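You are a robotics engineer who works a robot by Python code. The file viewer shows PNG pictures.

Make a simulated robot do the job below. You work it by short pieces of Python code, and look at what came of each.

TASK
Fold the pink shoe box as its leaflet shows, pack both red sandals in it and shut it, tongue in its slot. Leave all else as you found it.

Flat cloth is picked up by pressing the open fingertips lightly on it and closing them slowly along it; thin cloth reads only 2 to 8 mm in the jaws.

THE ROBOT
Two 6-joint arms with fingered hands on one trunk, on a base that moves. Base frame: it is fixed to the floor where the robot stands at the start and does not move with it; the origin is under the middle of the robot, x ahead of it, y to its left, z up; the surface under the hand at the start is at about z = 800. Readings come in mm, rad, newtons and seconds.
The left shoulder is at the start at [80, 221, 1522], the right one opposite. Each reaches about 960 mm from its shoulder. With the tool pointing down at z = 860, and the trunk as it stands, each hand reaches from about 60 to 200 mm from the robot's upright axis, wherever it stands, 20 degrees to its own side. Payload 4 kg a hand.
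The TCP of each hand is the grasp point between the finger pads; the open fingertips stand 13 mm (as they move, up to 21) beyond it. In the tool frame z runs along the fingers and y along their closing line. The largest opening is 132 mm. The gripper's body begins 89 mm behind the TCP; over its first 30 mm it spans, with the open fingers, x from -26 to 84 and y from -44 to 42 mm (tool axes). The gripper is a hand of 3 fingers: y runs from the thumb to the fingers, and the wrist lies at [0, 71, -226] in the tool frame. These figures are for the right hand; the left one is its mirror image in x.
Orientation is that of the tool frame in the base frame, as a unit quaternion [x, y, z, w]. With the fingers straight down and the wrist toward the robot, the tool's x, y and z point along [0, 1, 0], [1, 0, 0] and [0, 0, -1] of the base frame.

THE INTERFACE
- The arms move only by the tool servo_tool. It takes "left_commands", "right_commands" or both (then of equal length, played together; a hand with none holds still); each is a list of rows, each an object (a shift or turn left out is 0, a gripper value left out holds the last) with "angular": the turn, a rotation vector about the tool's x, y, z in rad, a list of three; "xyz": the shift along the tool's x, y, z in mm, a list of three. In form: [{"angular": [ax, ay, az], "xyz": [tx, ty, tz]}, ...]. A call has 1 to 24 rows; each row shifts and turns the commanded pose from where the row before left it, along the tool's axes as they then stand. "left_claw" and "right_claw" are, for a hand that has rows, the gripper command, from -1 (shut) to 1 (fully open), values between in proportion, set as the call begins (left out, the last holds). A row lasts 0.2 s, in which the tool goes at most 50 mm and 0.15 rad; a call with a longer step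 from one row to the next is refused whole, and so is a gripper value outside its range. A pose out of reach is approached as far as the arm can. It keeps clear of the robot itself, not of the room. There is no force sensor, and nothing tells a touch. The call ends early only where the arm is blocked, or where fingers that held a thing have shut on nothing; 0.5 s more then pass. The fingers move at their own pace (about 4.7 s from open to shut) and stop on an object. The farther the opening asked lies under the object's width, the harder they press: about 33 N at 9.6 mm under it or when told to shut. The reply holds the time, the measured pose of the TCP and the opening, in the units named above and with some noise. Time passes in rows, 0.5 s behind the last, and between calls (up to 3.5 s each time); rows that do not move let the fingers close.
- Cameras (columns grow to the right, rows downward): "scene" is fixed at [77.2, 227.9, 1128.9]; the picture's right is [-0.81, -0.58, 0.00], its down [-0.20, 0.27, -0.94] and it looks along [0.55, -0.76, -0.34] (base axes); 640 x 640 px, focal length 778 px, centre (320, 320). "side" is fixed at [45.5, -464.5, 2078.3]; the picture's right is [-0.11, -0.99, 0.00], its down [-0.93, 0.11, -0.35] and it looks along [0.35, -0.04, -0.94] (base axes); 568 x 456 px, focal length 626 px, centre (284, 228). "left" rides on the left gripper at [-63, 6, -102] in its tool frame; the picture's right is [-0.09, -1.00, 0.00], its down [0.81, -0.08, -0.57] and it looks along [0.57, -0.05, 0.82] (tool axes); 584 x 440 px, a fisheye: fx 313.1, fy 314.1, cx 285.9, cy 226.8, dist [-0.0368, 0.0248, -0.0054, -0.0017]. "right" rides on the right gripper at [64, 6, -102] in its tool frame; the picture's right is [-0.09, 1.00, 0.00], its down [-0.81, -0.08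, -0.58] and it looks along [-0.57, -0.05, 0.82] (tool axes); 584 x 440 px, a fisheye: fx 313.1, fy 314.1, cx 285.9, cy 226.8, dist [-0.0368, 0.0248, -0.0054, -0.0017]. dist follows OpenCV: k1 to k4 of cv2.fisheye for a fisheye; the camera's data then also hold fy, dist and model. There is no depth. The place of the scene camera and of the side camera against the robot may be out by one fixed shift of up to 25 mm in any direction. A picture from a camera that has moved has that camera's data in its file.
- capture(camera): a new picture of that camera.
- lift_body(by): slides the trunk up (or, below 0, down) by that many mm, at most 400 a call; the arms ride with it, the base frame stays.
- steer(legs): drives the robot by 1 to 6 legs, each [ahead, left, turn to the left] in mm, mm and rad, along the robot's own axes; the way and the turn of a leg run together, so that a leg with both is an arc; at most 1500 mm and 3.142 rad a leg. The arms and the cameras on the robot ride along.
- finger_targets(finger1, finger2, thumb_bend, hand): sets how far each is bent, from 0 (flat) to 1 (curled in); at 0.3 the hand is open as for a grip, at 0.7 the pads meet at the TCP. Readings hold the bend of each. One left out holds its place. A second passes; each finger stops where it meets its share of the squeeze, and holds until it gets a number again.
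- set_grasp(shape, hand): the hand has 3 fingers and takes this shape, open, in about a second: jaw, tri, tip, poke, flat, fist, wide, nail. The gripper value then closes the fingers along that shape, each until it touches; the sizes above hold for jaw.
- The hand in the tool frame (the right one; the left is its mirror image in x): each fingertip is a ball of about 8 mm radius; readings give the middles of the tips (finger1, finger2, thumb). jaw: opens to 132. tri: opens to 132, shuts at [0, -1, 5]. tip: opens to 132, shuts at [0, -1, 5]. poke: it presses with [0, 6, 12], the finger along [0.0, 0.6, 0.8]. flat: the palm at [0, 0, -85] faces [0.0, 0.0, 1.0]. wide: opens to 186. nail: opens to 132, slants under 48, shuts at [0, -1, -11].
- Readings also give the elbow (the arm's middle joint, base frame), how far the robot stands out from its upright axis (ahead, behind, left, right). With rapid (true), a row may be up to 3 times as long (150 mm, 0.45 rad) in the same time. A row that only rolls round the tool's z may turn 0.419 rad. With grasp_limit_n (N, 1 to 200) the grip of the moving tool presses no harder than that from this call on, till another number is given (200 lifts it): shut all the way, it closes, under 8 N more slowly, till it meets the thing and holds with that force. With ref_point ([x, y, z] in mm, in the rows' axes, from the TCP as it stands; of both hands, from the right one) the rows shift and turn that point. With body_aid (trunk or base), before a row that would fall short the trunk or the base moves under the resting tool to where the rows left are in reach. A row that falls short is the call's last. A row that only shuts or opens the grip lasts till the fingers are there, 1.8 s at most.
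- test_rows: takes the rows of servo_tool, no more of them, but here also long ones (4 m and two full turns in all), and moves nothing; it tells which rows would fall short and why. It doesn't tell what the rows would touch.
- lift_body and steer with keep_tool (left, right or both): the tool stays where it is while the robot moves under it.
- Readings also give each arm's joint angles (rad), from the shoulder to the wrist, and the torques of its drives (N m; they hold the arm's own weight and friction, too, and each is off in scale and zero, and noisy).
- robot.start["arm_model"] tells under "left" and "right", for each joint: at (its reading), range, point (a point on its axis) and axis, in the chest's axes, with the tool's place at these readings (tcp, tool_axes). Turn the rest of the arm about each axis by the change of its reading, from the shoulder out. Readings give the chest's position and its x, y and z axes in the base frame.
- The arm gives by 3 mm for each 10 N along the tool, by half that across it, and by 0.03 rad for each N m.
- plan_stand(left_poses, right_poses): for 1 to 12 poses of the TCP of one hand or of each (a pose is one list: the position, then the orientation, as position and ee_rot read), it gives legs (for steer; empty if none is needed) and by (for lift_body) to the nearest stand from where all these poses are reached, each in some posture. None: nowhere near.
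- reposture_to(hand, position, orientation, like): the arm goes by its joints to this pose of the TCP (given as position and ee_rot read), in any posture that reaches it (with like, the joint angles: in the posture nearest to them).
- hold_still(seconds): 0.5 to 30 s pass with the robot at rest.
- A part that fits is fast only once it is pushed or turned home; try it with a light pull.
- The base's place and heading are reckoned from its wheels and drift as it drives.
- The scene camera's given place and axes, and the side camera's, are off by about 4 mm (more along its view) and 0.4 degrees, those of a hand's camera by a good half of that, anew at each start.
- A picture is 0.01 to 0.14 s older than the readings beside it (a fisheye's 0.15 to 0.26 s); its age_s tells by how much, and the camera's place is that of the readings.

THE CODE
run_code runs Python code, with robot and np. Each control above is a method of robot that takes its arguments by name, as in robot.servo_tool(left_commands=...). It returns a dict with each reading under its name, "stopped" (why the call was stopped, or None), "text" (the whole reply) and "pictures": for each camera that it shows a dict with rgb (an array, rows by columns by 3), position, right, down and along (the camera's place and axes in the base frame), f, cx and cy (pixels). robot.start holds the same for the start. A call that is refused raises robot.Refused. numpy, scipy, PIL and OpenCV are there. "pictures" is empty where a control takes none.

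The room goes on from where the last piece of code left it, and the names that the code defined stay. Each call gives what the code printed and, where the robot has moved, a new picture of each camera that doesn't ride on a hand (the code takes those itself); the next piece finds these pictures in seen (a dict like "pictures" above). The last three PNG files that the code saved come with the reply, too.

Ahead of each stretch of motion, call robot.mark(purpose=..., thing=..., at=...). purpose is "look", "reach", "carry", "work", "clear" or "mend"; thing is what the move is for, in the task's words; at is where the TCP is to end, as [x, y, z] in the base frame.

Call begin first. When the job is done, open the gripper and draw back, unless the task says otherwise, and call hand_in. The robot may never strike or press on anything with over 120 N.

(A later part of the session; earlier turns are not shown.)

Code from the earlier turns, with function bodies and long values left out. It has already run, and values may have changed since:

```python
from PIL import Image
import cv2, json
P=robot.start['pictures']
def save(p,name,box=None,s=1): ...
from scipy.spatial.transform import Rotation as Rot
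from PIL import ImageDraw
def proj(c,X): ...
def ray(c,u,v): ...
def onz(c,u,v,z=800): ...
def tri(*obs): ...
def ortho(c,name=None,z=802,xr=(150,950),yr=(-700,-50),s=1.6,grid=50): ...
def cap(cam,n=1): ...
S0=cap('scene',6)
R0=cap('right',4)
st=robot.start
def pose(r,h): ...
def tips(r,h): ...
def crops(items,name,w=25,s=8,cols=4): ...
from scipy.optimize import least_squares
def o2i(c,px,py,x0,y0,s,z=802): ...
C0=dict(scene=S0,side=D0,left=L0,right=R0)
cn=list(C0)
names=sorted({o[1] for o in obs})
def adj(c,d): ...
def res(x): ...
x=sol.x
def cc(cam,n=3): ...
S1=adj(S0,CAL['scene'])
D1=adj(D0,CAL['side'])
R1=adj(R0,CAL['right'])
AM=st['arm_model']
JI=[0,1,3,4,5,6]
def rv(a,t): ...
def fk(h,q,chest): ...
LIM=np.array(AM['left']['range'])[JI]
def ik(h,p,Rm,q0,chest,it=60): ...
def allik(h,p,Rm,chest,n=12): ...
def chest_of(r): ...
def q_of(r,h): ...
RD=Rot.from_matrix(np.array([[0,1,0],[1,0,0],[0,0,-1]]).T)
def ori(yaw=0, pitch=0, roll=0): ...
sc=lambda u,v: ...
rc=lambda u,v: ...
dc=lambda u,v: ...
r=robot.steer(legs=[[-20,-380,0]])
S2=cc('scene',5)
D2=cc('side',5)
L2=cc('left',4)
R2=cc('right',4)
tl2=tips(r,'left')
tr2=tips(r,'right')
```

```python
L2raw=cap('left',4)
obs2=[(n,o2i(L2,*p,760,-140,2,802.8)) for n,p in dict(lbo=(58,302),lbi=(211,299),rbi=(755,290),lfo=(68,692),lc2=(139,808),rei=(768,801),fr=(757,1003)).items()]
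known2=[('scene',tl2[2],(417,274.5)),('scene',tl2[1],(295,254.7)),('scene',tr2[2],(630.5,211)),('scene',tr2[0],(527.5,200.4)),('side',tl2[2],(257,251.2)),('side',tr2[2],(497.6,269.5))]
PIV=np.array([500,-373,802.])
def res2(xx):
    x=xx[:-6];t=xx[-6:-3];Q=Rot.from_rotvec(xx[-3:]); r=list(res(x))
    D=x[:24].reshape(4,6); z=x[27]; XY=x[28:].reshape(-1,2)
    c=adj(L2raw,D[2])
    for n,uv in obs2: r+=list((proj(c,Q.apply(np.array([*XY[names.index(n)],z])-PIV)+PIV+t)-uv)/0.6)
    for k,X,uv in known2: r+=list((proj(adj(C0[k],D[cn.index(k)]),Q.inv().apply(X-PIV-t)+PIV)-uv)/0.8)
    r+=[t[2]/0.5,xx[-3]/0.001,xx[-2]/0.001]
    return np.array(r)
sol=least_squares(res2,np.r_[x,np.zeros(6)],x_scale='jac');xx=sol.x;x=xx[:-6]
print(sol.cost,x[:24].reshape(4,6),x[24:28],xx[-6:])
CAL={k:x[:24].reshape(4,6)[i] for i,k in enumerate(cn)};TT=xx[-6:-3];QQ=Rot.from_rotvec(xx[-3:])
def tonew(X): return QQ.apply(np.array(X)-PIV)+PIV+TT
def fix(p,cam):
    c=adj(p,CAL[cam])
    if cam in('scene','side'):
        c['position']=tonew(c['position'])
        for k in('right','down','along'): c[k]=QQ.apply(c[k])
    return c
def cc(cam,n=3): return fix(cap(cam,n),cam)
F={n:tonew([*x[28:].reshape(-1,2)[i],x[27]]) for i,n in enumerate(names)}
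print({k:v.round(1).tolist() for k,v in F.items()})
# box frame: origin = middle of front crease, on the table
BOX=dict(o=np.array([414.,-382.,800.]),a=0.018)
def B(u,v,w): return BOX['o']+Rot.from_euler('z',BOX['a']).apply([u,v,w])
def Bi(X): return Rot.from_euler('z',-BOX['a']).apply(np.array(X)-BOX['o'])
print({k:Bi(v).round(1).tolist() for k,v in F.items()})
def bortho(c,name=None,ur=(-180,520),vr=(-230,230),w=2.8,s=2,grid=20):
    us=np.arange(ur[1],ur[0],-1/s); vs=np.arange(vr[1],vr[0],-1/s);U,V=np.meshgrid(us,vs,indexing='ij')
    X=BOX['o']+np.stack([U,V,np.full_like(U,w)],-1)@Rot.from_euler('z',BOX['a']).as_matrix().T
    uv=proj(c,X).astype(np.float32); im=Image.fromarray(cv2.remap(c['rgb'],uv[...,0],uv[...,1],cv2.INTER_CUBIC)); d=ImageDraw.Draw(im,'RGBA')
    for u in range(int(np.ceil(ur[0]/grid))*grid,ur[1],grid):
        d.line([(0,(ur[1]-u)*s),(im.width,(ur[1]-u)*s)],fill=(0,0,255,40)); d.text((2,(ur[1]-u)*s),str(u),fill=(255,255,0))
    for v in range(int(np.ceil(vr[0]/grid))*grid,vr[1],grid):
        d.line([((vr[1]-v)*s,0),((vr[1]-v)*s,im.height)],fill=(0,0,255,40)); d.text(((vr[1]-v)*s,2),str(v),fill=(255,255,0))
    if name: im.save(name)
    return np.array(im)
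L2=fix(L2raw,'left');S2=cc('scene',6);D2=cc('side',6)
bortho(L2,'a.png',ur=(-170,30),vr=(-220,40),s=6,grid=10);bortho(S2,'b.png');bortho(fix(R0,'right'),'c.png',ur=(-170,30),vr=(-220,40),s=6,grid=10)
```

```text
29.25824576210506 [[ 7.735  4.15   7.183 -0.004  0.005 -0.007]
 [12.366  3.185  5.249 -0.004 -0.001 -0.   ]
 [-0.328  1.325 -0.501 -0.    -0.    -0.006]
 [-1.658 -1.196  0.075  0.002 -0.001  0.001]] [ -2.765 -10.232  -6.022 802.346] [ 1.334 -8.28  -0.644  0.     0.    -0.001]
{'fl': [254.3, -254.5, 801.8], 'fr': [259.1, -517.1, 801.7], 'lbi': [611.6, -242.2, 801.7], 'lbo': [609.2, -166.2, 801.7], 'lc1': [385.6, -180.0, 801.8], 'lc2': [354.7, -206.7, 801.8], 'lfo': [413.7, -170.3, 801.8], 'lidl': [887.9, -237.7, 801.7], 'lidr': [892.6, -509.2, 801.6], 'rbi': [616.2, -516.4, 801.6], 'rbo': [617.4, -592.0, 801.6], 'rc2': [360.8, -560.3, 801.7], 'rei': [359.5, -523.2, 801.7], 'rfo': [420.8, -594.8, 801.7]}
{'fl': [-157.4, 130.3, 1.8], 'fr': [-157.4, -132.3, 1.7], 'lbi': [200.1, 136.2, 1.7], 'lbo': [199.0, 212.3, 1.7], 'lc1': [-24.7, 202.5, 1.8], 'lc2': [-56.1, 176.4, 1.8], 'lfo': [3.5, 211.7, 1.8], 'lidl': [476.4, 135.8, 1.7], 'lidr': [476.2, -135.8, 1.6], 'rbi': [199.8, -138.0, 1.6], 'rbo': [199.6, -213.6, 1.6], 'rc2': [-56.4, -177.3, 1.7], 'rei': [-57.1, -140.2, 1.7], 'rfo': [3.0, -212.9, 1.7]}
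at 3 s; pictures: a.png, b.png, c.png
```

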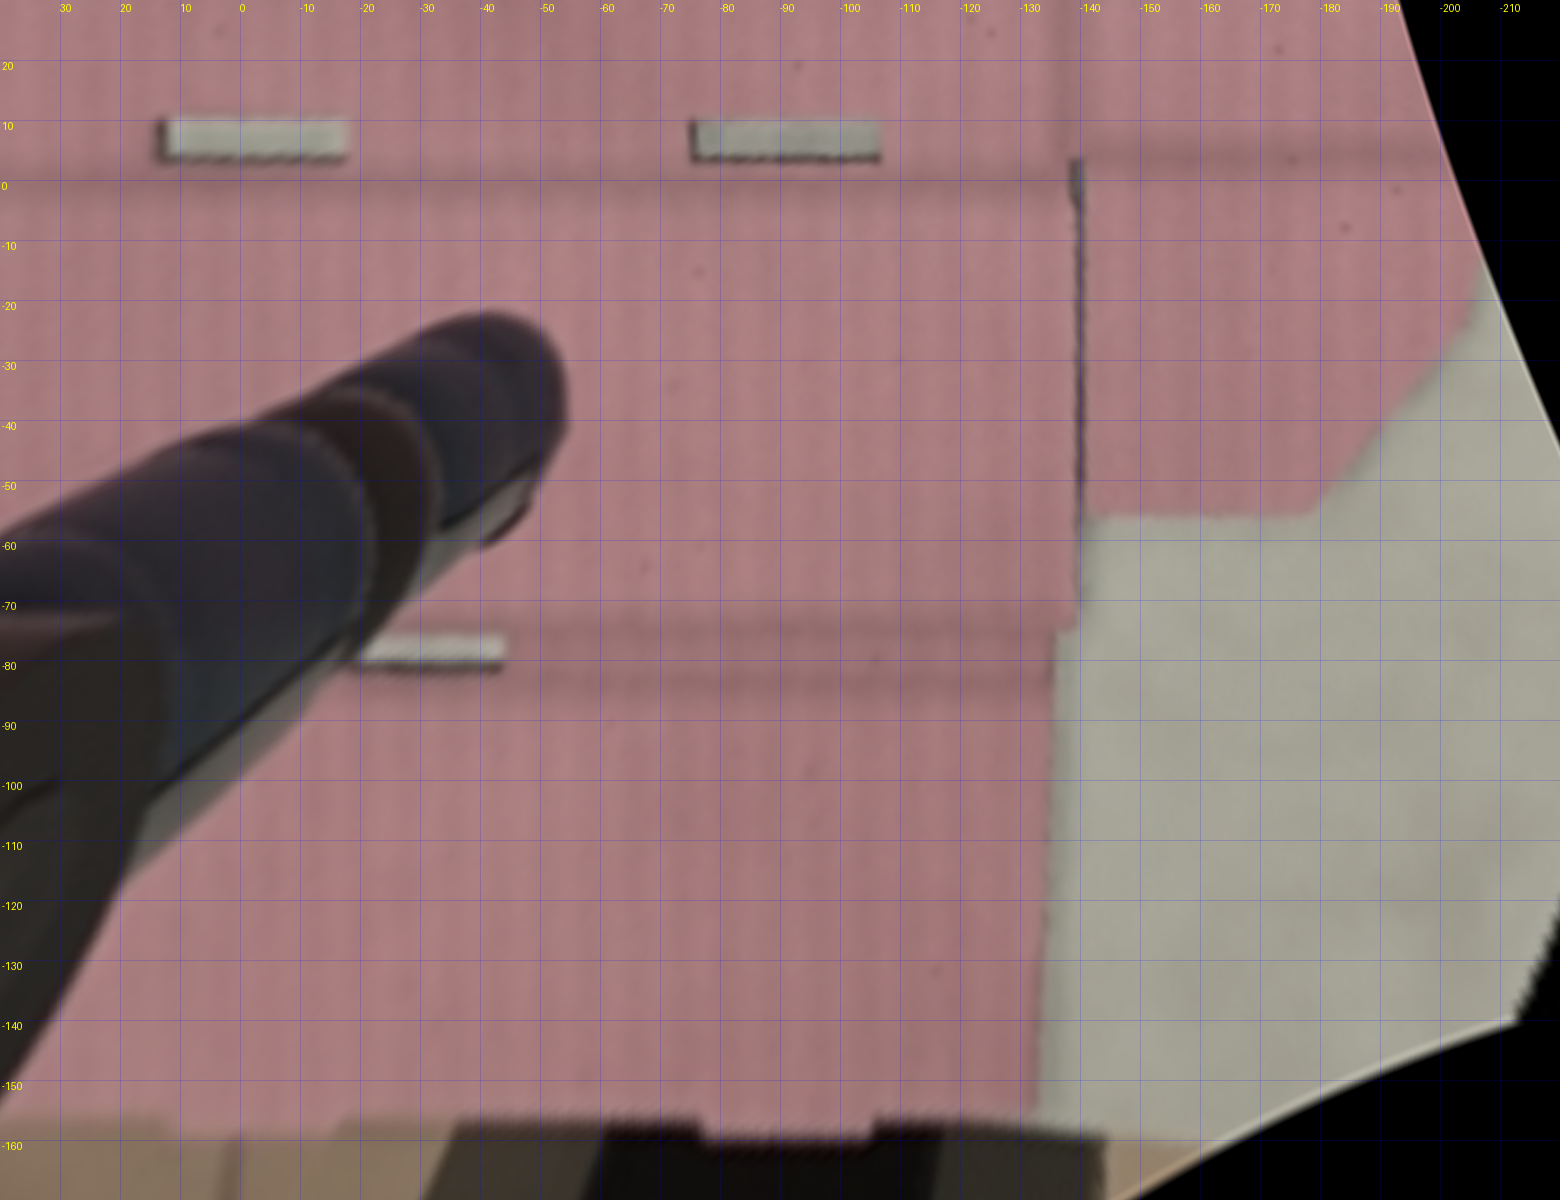

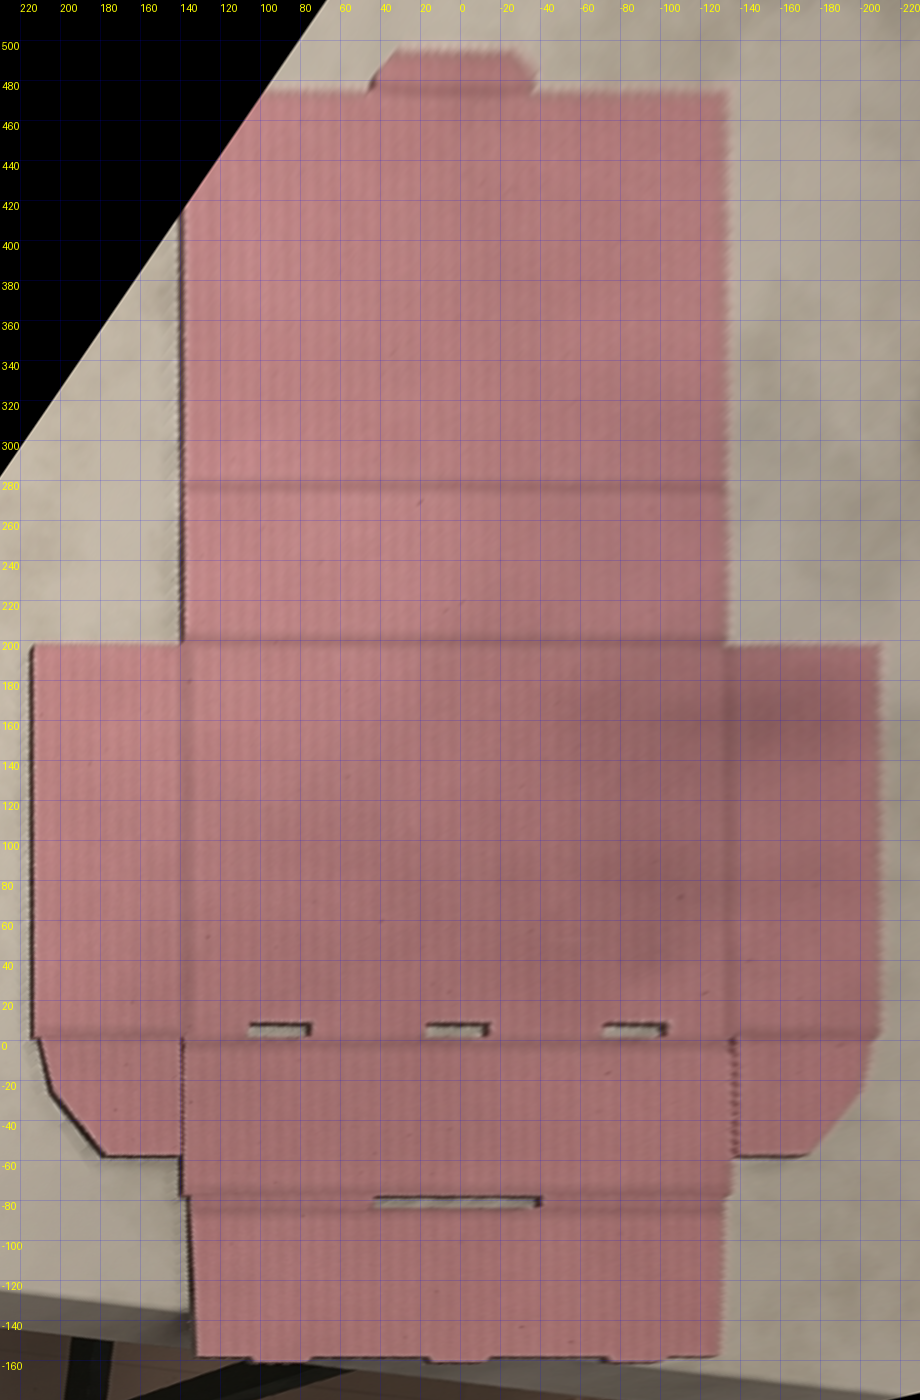

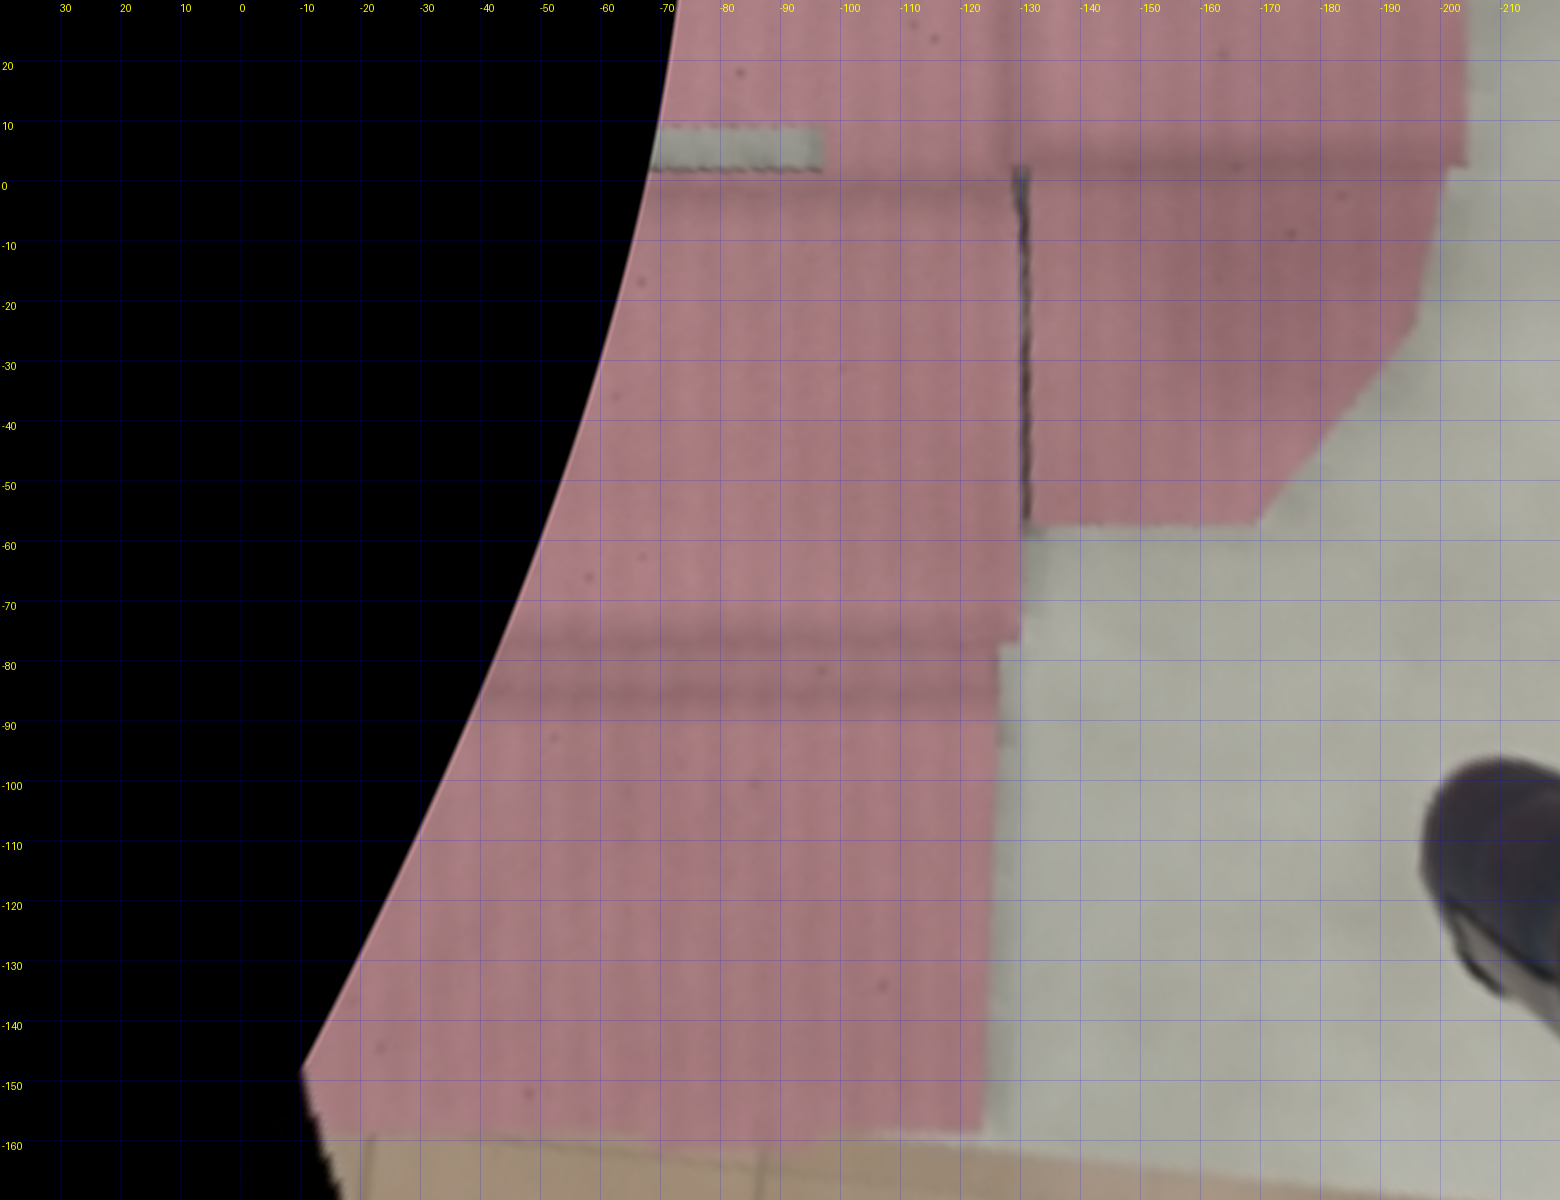

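```python
from scipy.spatial.transform import Slerp
from scipy.interpolate import PchipInterpolator
BOX['o']=np.array([413.5,-382.7,799.])
last=r; CMD={h:pose(r,h) for h in('left','right')}
def bo(yaw=0,pitch=0,roll=0): return ori(yaw+np.degrees(BOX['a']),pitch,roll)
def seg(a,b,v=40,w=0.13,n=None):
    d=np.linalg.norm(np.array(b[0])-a[0]);t=(a[1].inv()*b[1]).magnitude()
    n=n or max(1,int(np.ceil(max(d/v,t/w)-1e-6))); sl=Slerp([0,1],Rot.concatenate([a[1],b[1]]))
    return [(np.array(a[0])+(np.array(b[0])-a[0])*i/n,sl(i/n)) for i in range(1,n+1)]
def path(h,wps,v=40,w=0.13,start=None):
    a=start or CMD[h];out=[]
    for b in wps:
        out+=seg(a,b,b[2] if len(b)>2 else v,w);a=out[-1]
    return out
def flow(h,wps,v=40,w=0.13,n=None,start=None):
    # smooth curve through waypoints; None orientation = interpolate
    W=[start or CMD[h]]+list(wps); Ps=np.array([a[0] for a in W],float)
    s=np.r_[0,np.cumsum(np.linalg.norm(np.diff(Ps,axis=0),axis=1)+1)]
    f=PchipInterpolator(s,Ps); k=[i for i,a in enumerate(W) if a[1] is not None]; sl=Slerp(s[k],Rot.concatenate([W[i][1] for i in k]))
    ss=np.linspace(0,s[-1],400);pp=f(ss);rr=sl(ss)
    c=np.r_[0,np.cumsum(np.maximum(np.linalg.norm(np.diff(pp,axis=0),axis=1)/v,(rr[:-1].inv()*rr[1:]).magnitude()/w)+1e-9)]
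    n=max(n or 1,int(np.ceil(c[-1]))); t=np.minimum(np.interp(np.arange(1,n+1)*c[-1]/n,c,ss),s[-1])
    return [(f(a),sl(a)) for a in t]
def both(lw,rw,v=40,w=0.13):
    n=max(len(flow('left',lw,v,w)),len(flow('right',rw,v,w)));return flow('left',lw,v,w,n),flow('right',rw,v,w,n)
def rows(a,ps):
    out=[]
    for b in ps:
        out.append(dict(xyz=a[1].inv().apply(b[0]-a[0]).tolist(),angular=(a[1].inv()*b[1]).as_rotvec().tolist()));a=b
    return out
def check(h,ps,q=None,dz=0,verbose=False):
    q=q_of(last,h) if q is None else q; ch=chest_of(last);ch=(ch[0]+[0,0,dz],ch[1]);bad=[];Q=[]
    for i,(p,o) in enumerate(ps):
        q,e=ik(h,p,o,q,ch);Q.append(q)
        if e>2e-3: bad.append((i,round(e,3)))
    Q=np.array(Q);print(h,len(ps),'bad',bad,'\n  min',Q.min(0).round(2),'max',Q.max(0).round(2),'end',q.round(2),'step',np.abs(np.diff(Q,axis=0)).max(0).round(2) if len(Q)>1 else '')
    if verbose: print(Q.round(2))
    return q
def report(r=None):
    r=r or last
    for h in('left','right'):
        p,o=pose(r,h)
        print(h,'box',Bi(p).round(1),'err',(p-CMD[h][0]).round(1),np.degrees((o*CMD[h][1].inv()).as_rotvec()).round(1),'w',r[h+'_grip_width'],'tips',Bi(tips(r,h)).round(1).tolist(),'\n   q',q_of(r,h),'tq',np.array(r[h+'_joint torques'])[JI],'bend',r[h+'_bend'])
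    print('t',r['time'],'chest',r['chest position'],'stopped',r['stopped'])
def go(l=None,r=None,lc=None,rc=None,quiet=False,**kw):
    global last
    ps={h:list(p) for h,p in(('left',l),('right',r)) if p}
    n=max(len(p) for p in ps.values())
    for h in ps: ps[h]+=[ps[h][-1]]*(n-len(ps[h]))
    k=int(np.ceil(n/24));m=int(np.ceil(n/k))
    for i in range(0,n,m):
        a=dict(kw)
        for h,c in(('left',lc),('right',rc)):
            if h in ps:
                a[h+'_commands']=rows(CMD[h],ps[h][i:i+m])
                if c is not None and i==0: a[h+'_claw']=float(np.clip(c/66-1,-1,1))
        last=robot.servo_tool(**a)
        for h in ps: CMD[h]=ps[h][i:i+m][-1]
        if last['stopped'] or 'short' in last['text']:
            print('STOP',last['stopped'],last['text']);break
    if not quiet: report()
    return last
def sync(*hs):
    for h in hs: CMD[h]=pose(last,h)
pl,pr=both([(B(100,0,60),None),(B(100,20,30),bo(90,0))],[((455,-790,915),bo(-40,-12)),((505,-660,900),None),(B(100,-215,40),bo(-90,0))])
check('left',pl);check('right',pr)
print(robot.test_rows(left_commands=rows(CMD['left'],pl),right_commands=rows(CMD['right'],pr))['text'])
```

```text
left 13 bad [] 
  min [-0.48  0.29  0.44  0.38 -1.82  0.58] max [-0.25  0.77  1.03  0.73 -1.21  1.61] end [-0.25  0.29  1.03  0.73 -1.21  1.61] step [0.03 0.08 0.14 0.06 0.09 0.11]
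right 13 bad [(0, np.float64(0.085)), (1, np.float64(0.16)), (2, np.float64(0.205)), (3, np.float64(0.217)), (4, np.float64(0.192)), (5, np.float64(0.15)), (6, np.float64(0.114)), (7, np.float64(0.045))] 
  min [ 0.11  0.19  1.08 -0.34 -2.01 -0.56] max [ 0.6   0.42  1.46  0.69 -1.5   1.35] end [ 0.11  0.26  1.11  0.69 -1.5   1.35] step [0.06 0.06 0.11 0.11 0.15 0.2 ]
right hand would fall short: row 1, 2, 3, 4, 5, 6, 7, 8, 9, 10, 11 (row 1: joint 5 at its end (1 is at the shoulder); short by 24.0 mm and 0.105 rad; another posture of the arm reaches the last pose; with body_aid the robot looks for a place from which the rows are in reach)
left fingertips at the last pose, as now bent (base frame): [[521.0, -284.0, 825.0], [497.0, -284.0, 825.0], [511.0, -433.0, 827.0]]
right fingertips at the last pose, as now bent (base frame): [[528.0, -668.0, 836.0], [504.0, -668.0, 836.0], [513.0, -519.0, 837.0]]
at 3 s; pictures: scene, side
```

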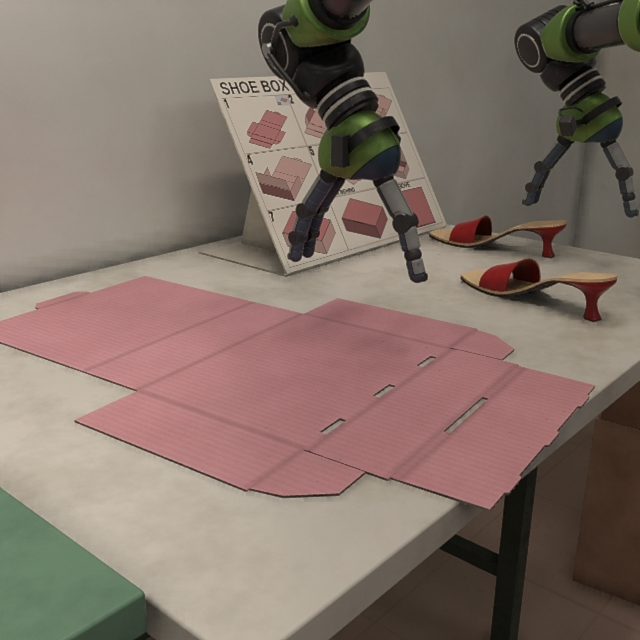

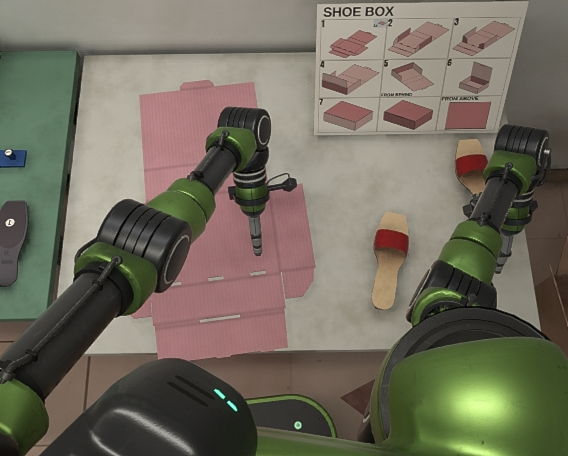

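```python
pl,pr=both([(B(100,0,60),None),(B(100,20,30),bo(90,0))],[((470,-860,912),bo(-18,-16)),((500,-760,915),bo(-48,-17)),((510,-660,895),None),(B(100,-215,30),bo(-90,0))])
check('left',pl);check('right',pr)
t=robot.test_rows(left_commands=rows(CMD['left'],pl),right_commands=rows(CMD['right'],pr))['text'];print(t)
if 'short' not in t:
    robot.mark(purpose='reach',thing='pink shoe box, right side wall',at=B(100,-215,30).tolist())
    last=robot.set_grasp(shape='nail',hand='right');print(last['right_fingertips'])
    go(pl,pr,rc=36)
    print(last['text'])
    S=cc('scene',4);R=cc('right',3)
    save(R,'a.png',None,2.2)
    crops([(S,CMD['right'][0]+[0,0,40])],'b.png',w=70,s=8,cols=1)
```

```text
left 14 bad [] 
  min [-0.49  0.29  0.42  0.38 -1.82  0.57] max [-0.25  0.78  1.03  0.73 -1.21  1.61] end [-0.25  0.29  1.03  0.73 -1.21  1.61] step [0.03 0.08 0.14 0.05 0.08 0.1 ]
right 14 bad [(0, np.float64(0.029)), (1, np.float64(0.045)), (2, np.float64(0.03)), (3, np.float64(0.035)), (4, np.float64(0.042)), (5, np.float64(0.031)), (6, np.float64(0.003))] 
  min [ 0.11  0.23  1.06 -0.33 -2.01 -0.58] max [ 0.61  0.42  1.41  0.69 -1.47  1.33] end [ 0.11  0.27  1.06  0.69 -1.47  1.33] step [0.05 0.06 0.13 0.1  0.14 0.19]
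right hand would fall short: row 1, 2, 3, 4, 5, 6, 7, 8, 9, 10, 11, 12 (row 1: joint 5 at its end (1 is at the shoulder); short by 19.0 mm and 0.087 rad; another posture of the arm reaches the last pose; with body_aid the robot looks for a place from which the rows are in reach)
left fingertips at the last pose, as now bent (base frame): [[521.0, -284.0, 826.0], [497.0, -284.0, 826.0], [511.0, -433.0, 827.0]]
right fingertips at the last pose, as now bent (base frame): [[528.0, -668.0, 826.0], [504.0, -668.0, 826.0], [513.0, -519.0, 827.0]]
at 3 s; pictures: scene, side
```

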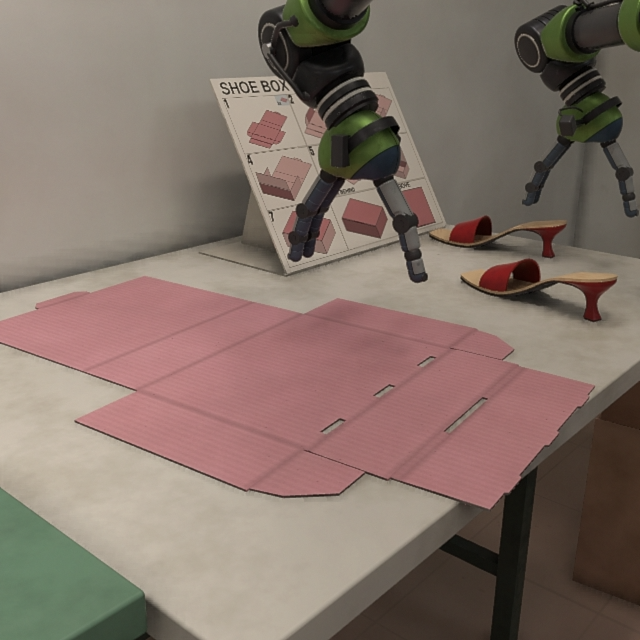

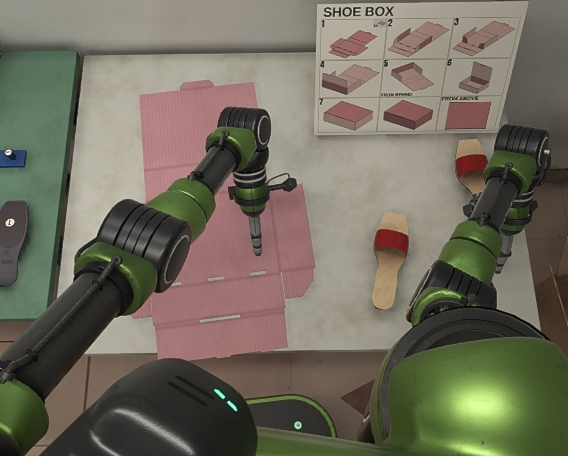

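```python
def jflow(h,wps,v=40,w=0.13,n=None,start=None,q=None):
    ch=chest_of(last);a=start or CMD[h]
    q=ik(h,a[0],a[1],q_of(last,h) if q is None else q,ch)[0];Q=[q]
    for b in wps:
        q,e=ik(h,np.array(b[0],float),b[1],b[2] if len(b)>2 else q,ch,150)
        if e>2e-3: print('!! unreachable',h,b[0],e,q)
        Q.append(q)
    Q=np.array(Q);s=np.r_[0,np.cumsum(np.linalg.norm(np.diff(Q,axis=0)*[2,2,1.5,1,1,1],axis=1)+1e-3)];f=PchipInterpolator(s,Q)
    ss=np.linspace(0,s[-1],150);K=[fk(h,f(t),ch) for t in ss];pp=np.array([k[0] for k in K]);rr=Rot.from_matrix([k[1] for k in K])
    c=np.r_[0,np.cumsum(np.maximum(np.maximum(np.linalg.norm(np.diff(pp,axis=0),axis=1)/v,(rr[:-1].inv()*rr[1:]).magnitude()/w),np.abs(np.diff(f(ss),axis=0)).max(1)/0.2)+1e-9)]
    n=max(n or 1,int(np.ceil(c[-1])));out=[]
    for t in np.interp(np.arange(1,n+1)*c[-1]/n,c,ss):
        k=fk(h,f(t),ch);out.append((k[0],Rot.from_matrix(k[1])))
    out[-1]=(np.array(wps[-1][0],float),wps[-1][1]);return out
def test(l=None,r=None):
    a={}
    n=max(len(p) for p in(l,r) if p)
    for h,p in(('left',l),('right',r)):
        if p:
            p=list(p)+[p[-1]]*(n-len(p))
            if n>24: p=[p[i] for i in np.linspace(0,n-1,24).round().astype(int)]
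            a[h+'_commands']=rows(CMD[h],p)
    t=robot.test_rows(**a)['text'];print(t.split('\nleft fingertips')[0].split('\nright fingertips')[0]);return 'short' not in t
pr=jflow('right',[((520,-740,912),bo(-60,-15)),(B(100,-215,30),bo(-90,0))])
pl=flow('left',[(B(100,0,60),None),(B(100,20,30),bo(90,0))],n=len(pr))
print(np.array([p[0] for p in pr]).round(0).tolist());check('right',pr)
if test(pl,pr) and min(p[0][2] for p in pr if p[0][1]<-700)>892:
    robot.mark(purpose='reach',thing='pink shoe box, right side wall',at=B(100,-215,30).tolist())
    last=robot.set_grasp(shape='nail',hand='right');print(last['right_fingertips'])
    go(pl,pr,rc=36)
    print(last['text'])
    S=cc('scene',4);R=cc('right',3)
    save(R,'a.png',None,2.2)
    crops([(S,CMD['right'][0]+[0,0,40])],'b.png',w=70,s=8,cols=1)
```

```text
[[444.0, -932.0, 903.0], [462.0, -925.0, 910.0], [479.0, -913.0, 916.0], [492.0, -897.0, 920.0], [503.0, -877.0, 923.0], [511.0, -851.0, 922.0], [515.0, -821.0, 920.0], [518.0, -788.0, 916.0], [519.0, -752.0, 913.0], [522.0, -714.0, 907.0], [525.0, -680.0, 891.0], [526.0, -650.0, 870.0], [523.0, -622.0, 849.0], [517.0, -596.0, 829.0]]
right 14 bad [] 
  min [ 0.11  0.27  1.03 -0.38 -2.   -0.57] max [ 0.61  0.46  1.33  0.69 -1.47  1.33] end [ 0.11  0.27  1.06  0.69 -1.47  1.33] step [0.05 0.03 0.07 0.1  0.11 0.18]
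every row is in reach
[[11.7, 74.5, 4.6], [-12.4, 74.2, 5.5], [-0.2, -75.1, 4.0]]
left box [95.5 22.7 33.3] err [-4.5  2.6  3.3] [-0.2 -0.  -0. ] w 131.7 tips [[107.6, 96.6, 27.9], [83.4, 96.7, 28.4], [95.9, -52.0, 29.3]] 
   q [-0.25   0.262  1.093  0.721 -1.229  1.63 ] tq [-1.11 17.36  7.72  0.6   0.33  0.04] bend [0.3, 0.3, 0.3]
right box [ 101.  -215.8   32.7] err [ 1.  -0.7  2.7] [-0.   0.1  0.2] w 35.9 tips [[113.2, -241.9, 43.5], [89.3, -241.4, 43.7], [101.2, -188.8, 44.6]] 
   q [ 0.113  0.267  1.086  0.693 -1.491  1.328] tq [ 0.22 12.31  6.23  0.51 -0.02  0.09] bend [0.64, 0.64, 0.48]
t 7.7 chest [-16.8, -393.2, 1520.8] stopped None
time: 7.7
left_position: [508.6, -358.3, 832.3]
left_ee_rot: [-0.009, 1.0, -0.002, 0.0]
left_grip_width: 131.7
left_shape: jaw
left_bend: [0.3, 0.3, 0.3]
left_fingertips: [[-12.1, 73.9, 5.1], [12.1, 74.0, 4.6], [-0.4, -74.7, 4.3]]
left_joint angles: [-0.25, 0.262, 0.0, 1.093, 0.721, -1.229, 1.63]
left_joint torques: [-1.11, 17.36, -0.71, 7.72, 0.6, 0.33, 0.04]
left_elbow: [187.2, -205.8, 1167.5]
right_position: [518.4, -596.6, 831.7]
right_ee_rot: [1.0, 0.011, -0.001, 0.0]
right_grip_width: 35.9
right_shape: nail
right_bend: [0.64, 0.64, 0.48]
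right_fingertips: [[12.0, 26.2, -10.8], [-11.9, 25.6, -11.0], [0.3, -27.0, -11.9]]
right_joint angles: [0.113, 0.267, 0.0, 1.086, 0.693, -1.491, 1.328]
right_joint torques: [0.22, 12.31, -0.36, 6.23, 0.51, -0.02, 0.09]
right_elbow: [195.5, -629.1, 1171.5]
left joints allow a turn about the tool's z of: [1.745, -1.047]
right joints allow a turn about the tool's z of: [1.396, -4.538]
trunk travel left (down, up): [-774.0, 66.0]
robot x, y, heading: [-20.8, -396.8, -0.001]
stands out: [628.0, 290.0, 307.0, 334.0]
chest position: [-16.8, -393.2, 1520.8]
chest axes: [[1.0, -0.0009, -0.0024], [0.0009, 1.0, 0.0004], [0.0024, -0.0004, 1.0]]
at 8 s; pictures: scene, side, a.png, b.png
```

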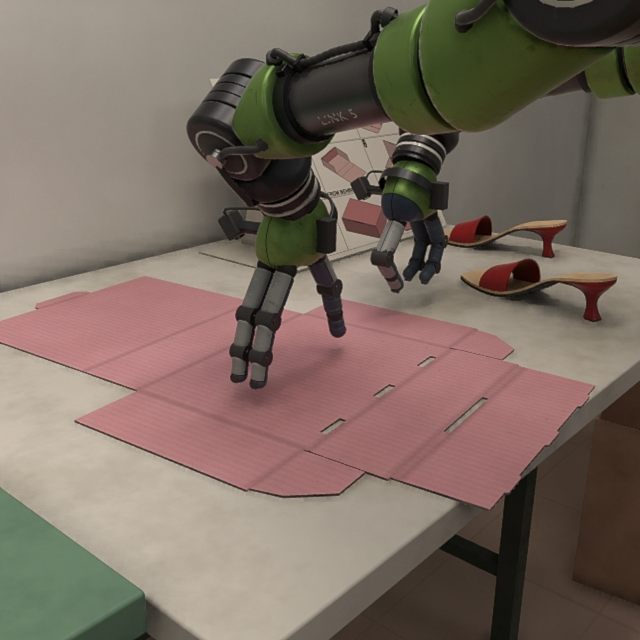

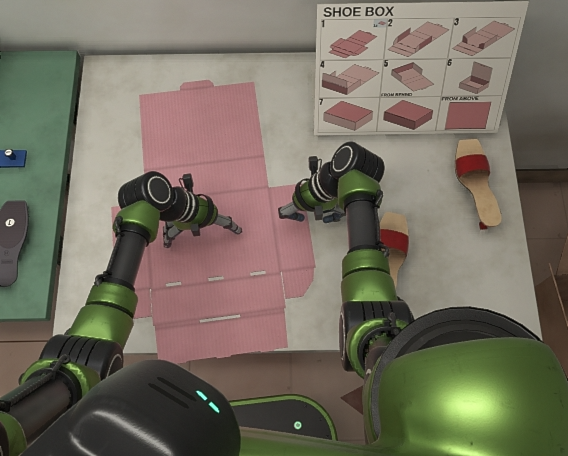

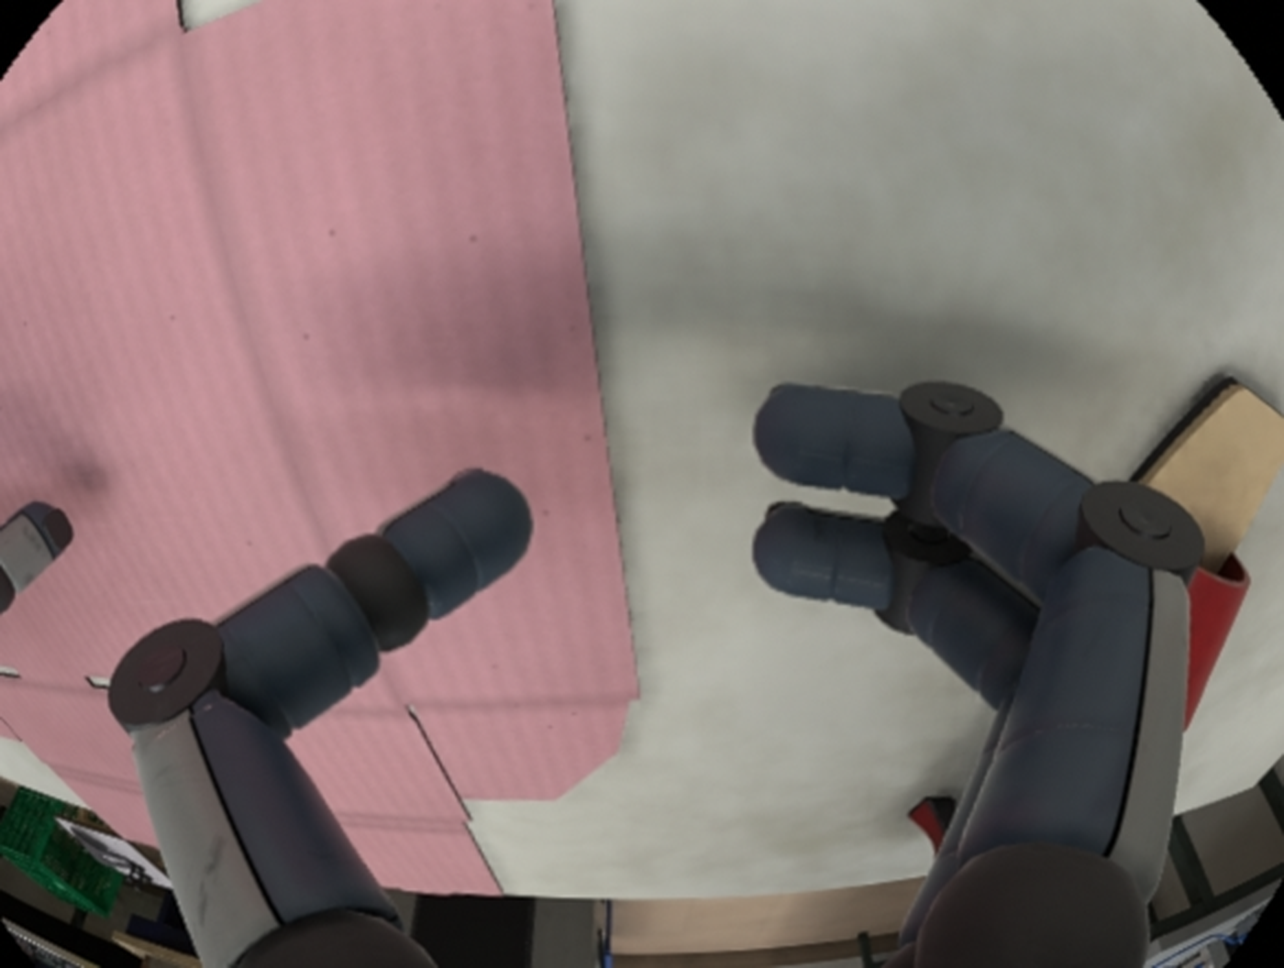

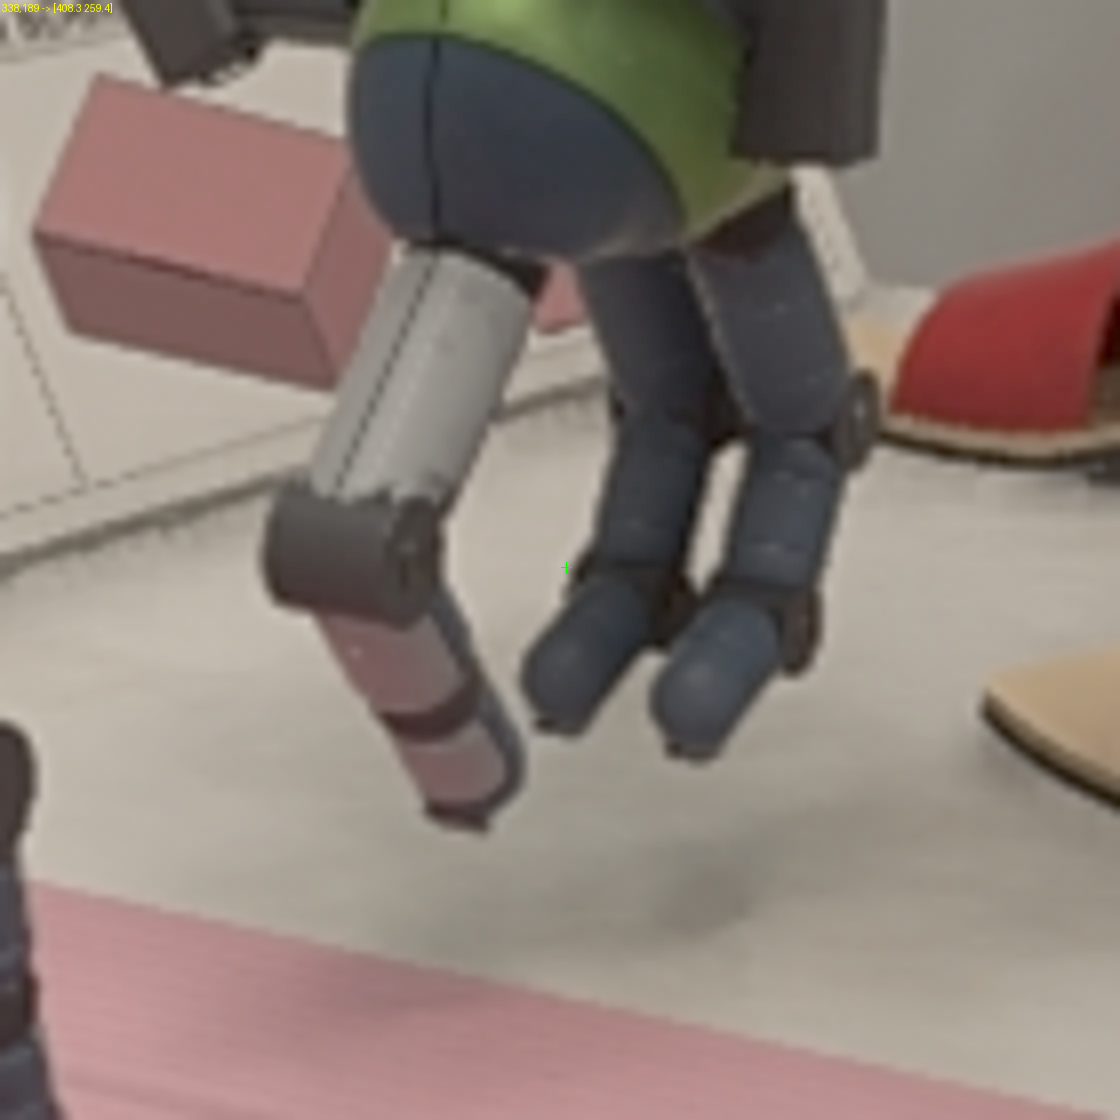

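```python
def toolplane(c,r,h,xp,s=8,yr=(-90,90),zr=(-100,25)):
    p,o=pose(r,h);Z,Y=np.meshgrid(np.arange(zr[0],zr[1],1/s),np.arange(yr[0],yr[1],1/s),indexing='ij')
    X=p+np.stack([np.full_like(Y,xp),Y,Z],-1)@o.as_matrix().T;uv=proj(c,X).astype(np.float32)
    a=cv2.remap(c['rgb'],uv[...,0],uv[...,1],cv2.INTER_CUBIC);im=Image.fromarray((255*(a/255.)**0.6).astype(np.uint8));d=ImageDraw.Draw(im,'RGBA')
    for z in range(zr[0],zr[1],10): d.line([(0,(z-zr[0])*s),(im.width,(z-zr[0])*s)],fill=(0,0,255,40));d.text((2,(z-zr[0])*s),str(z),fill='yellow')
    for y in range(yr[0],yr[1],10): d.line([((y-yr[0])*s,0),((y-yr[0])*s,im.height)],fill=(0,0,255,40));d.text(((y-yr[0])*s,2),str(y),fill='yellow')
    return np.array(im)
save(toolplane(R,last,'right',22),'a.png')
S=cc('scene',12);D=cc('side',8);tl3=tips(last,'left');tr3=tips(last,'right')
crops([(S0,(104,398)),(S,tl3[0]),(S,tl3[2]),(S,tr3[2]),(S,tr3[1]),(S2,tl2[2])],'b.png',w=20,s=13,cols=3)
save(toolplane(fix(R0,'right'),st,'right',22),'c.png')
```

```text
at 8 s; pictures: a.png, b.png, c.png
```

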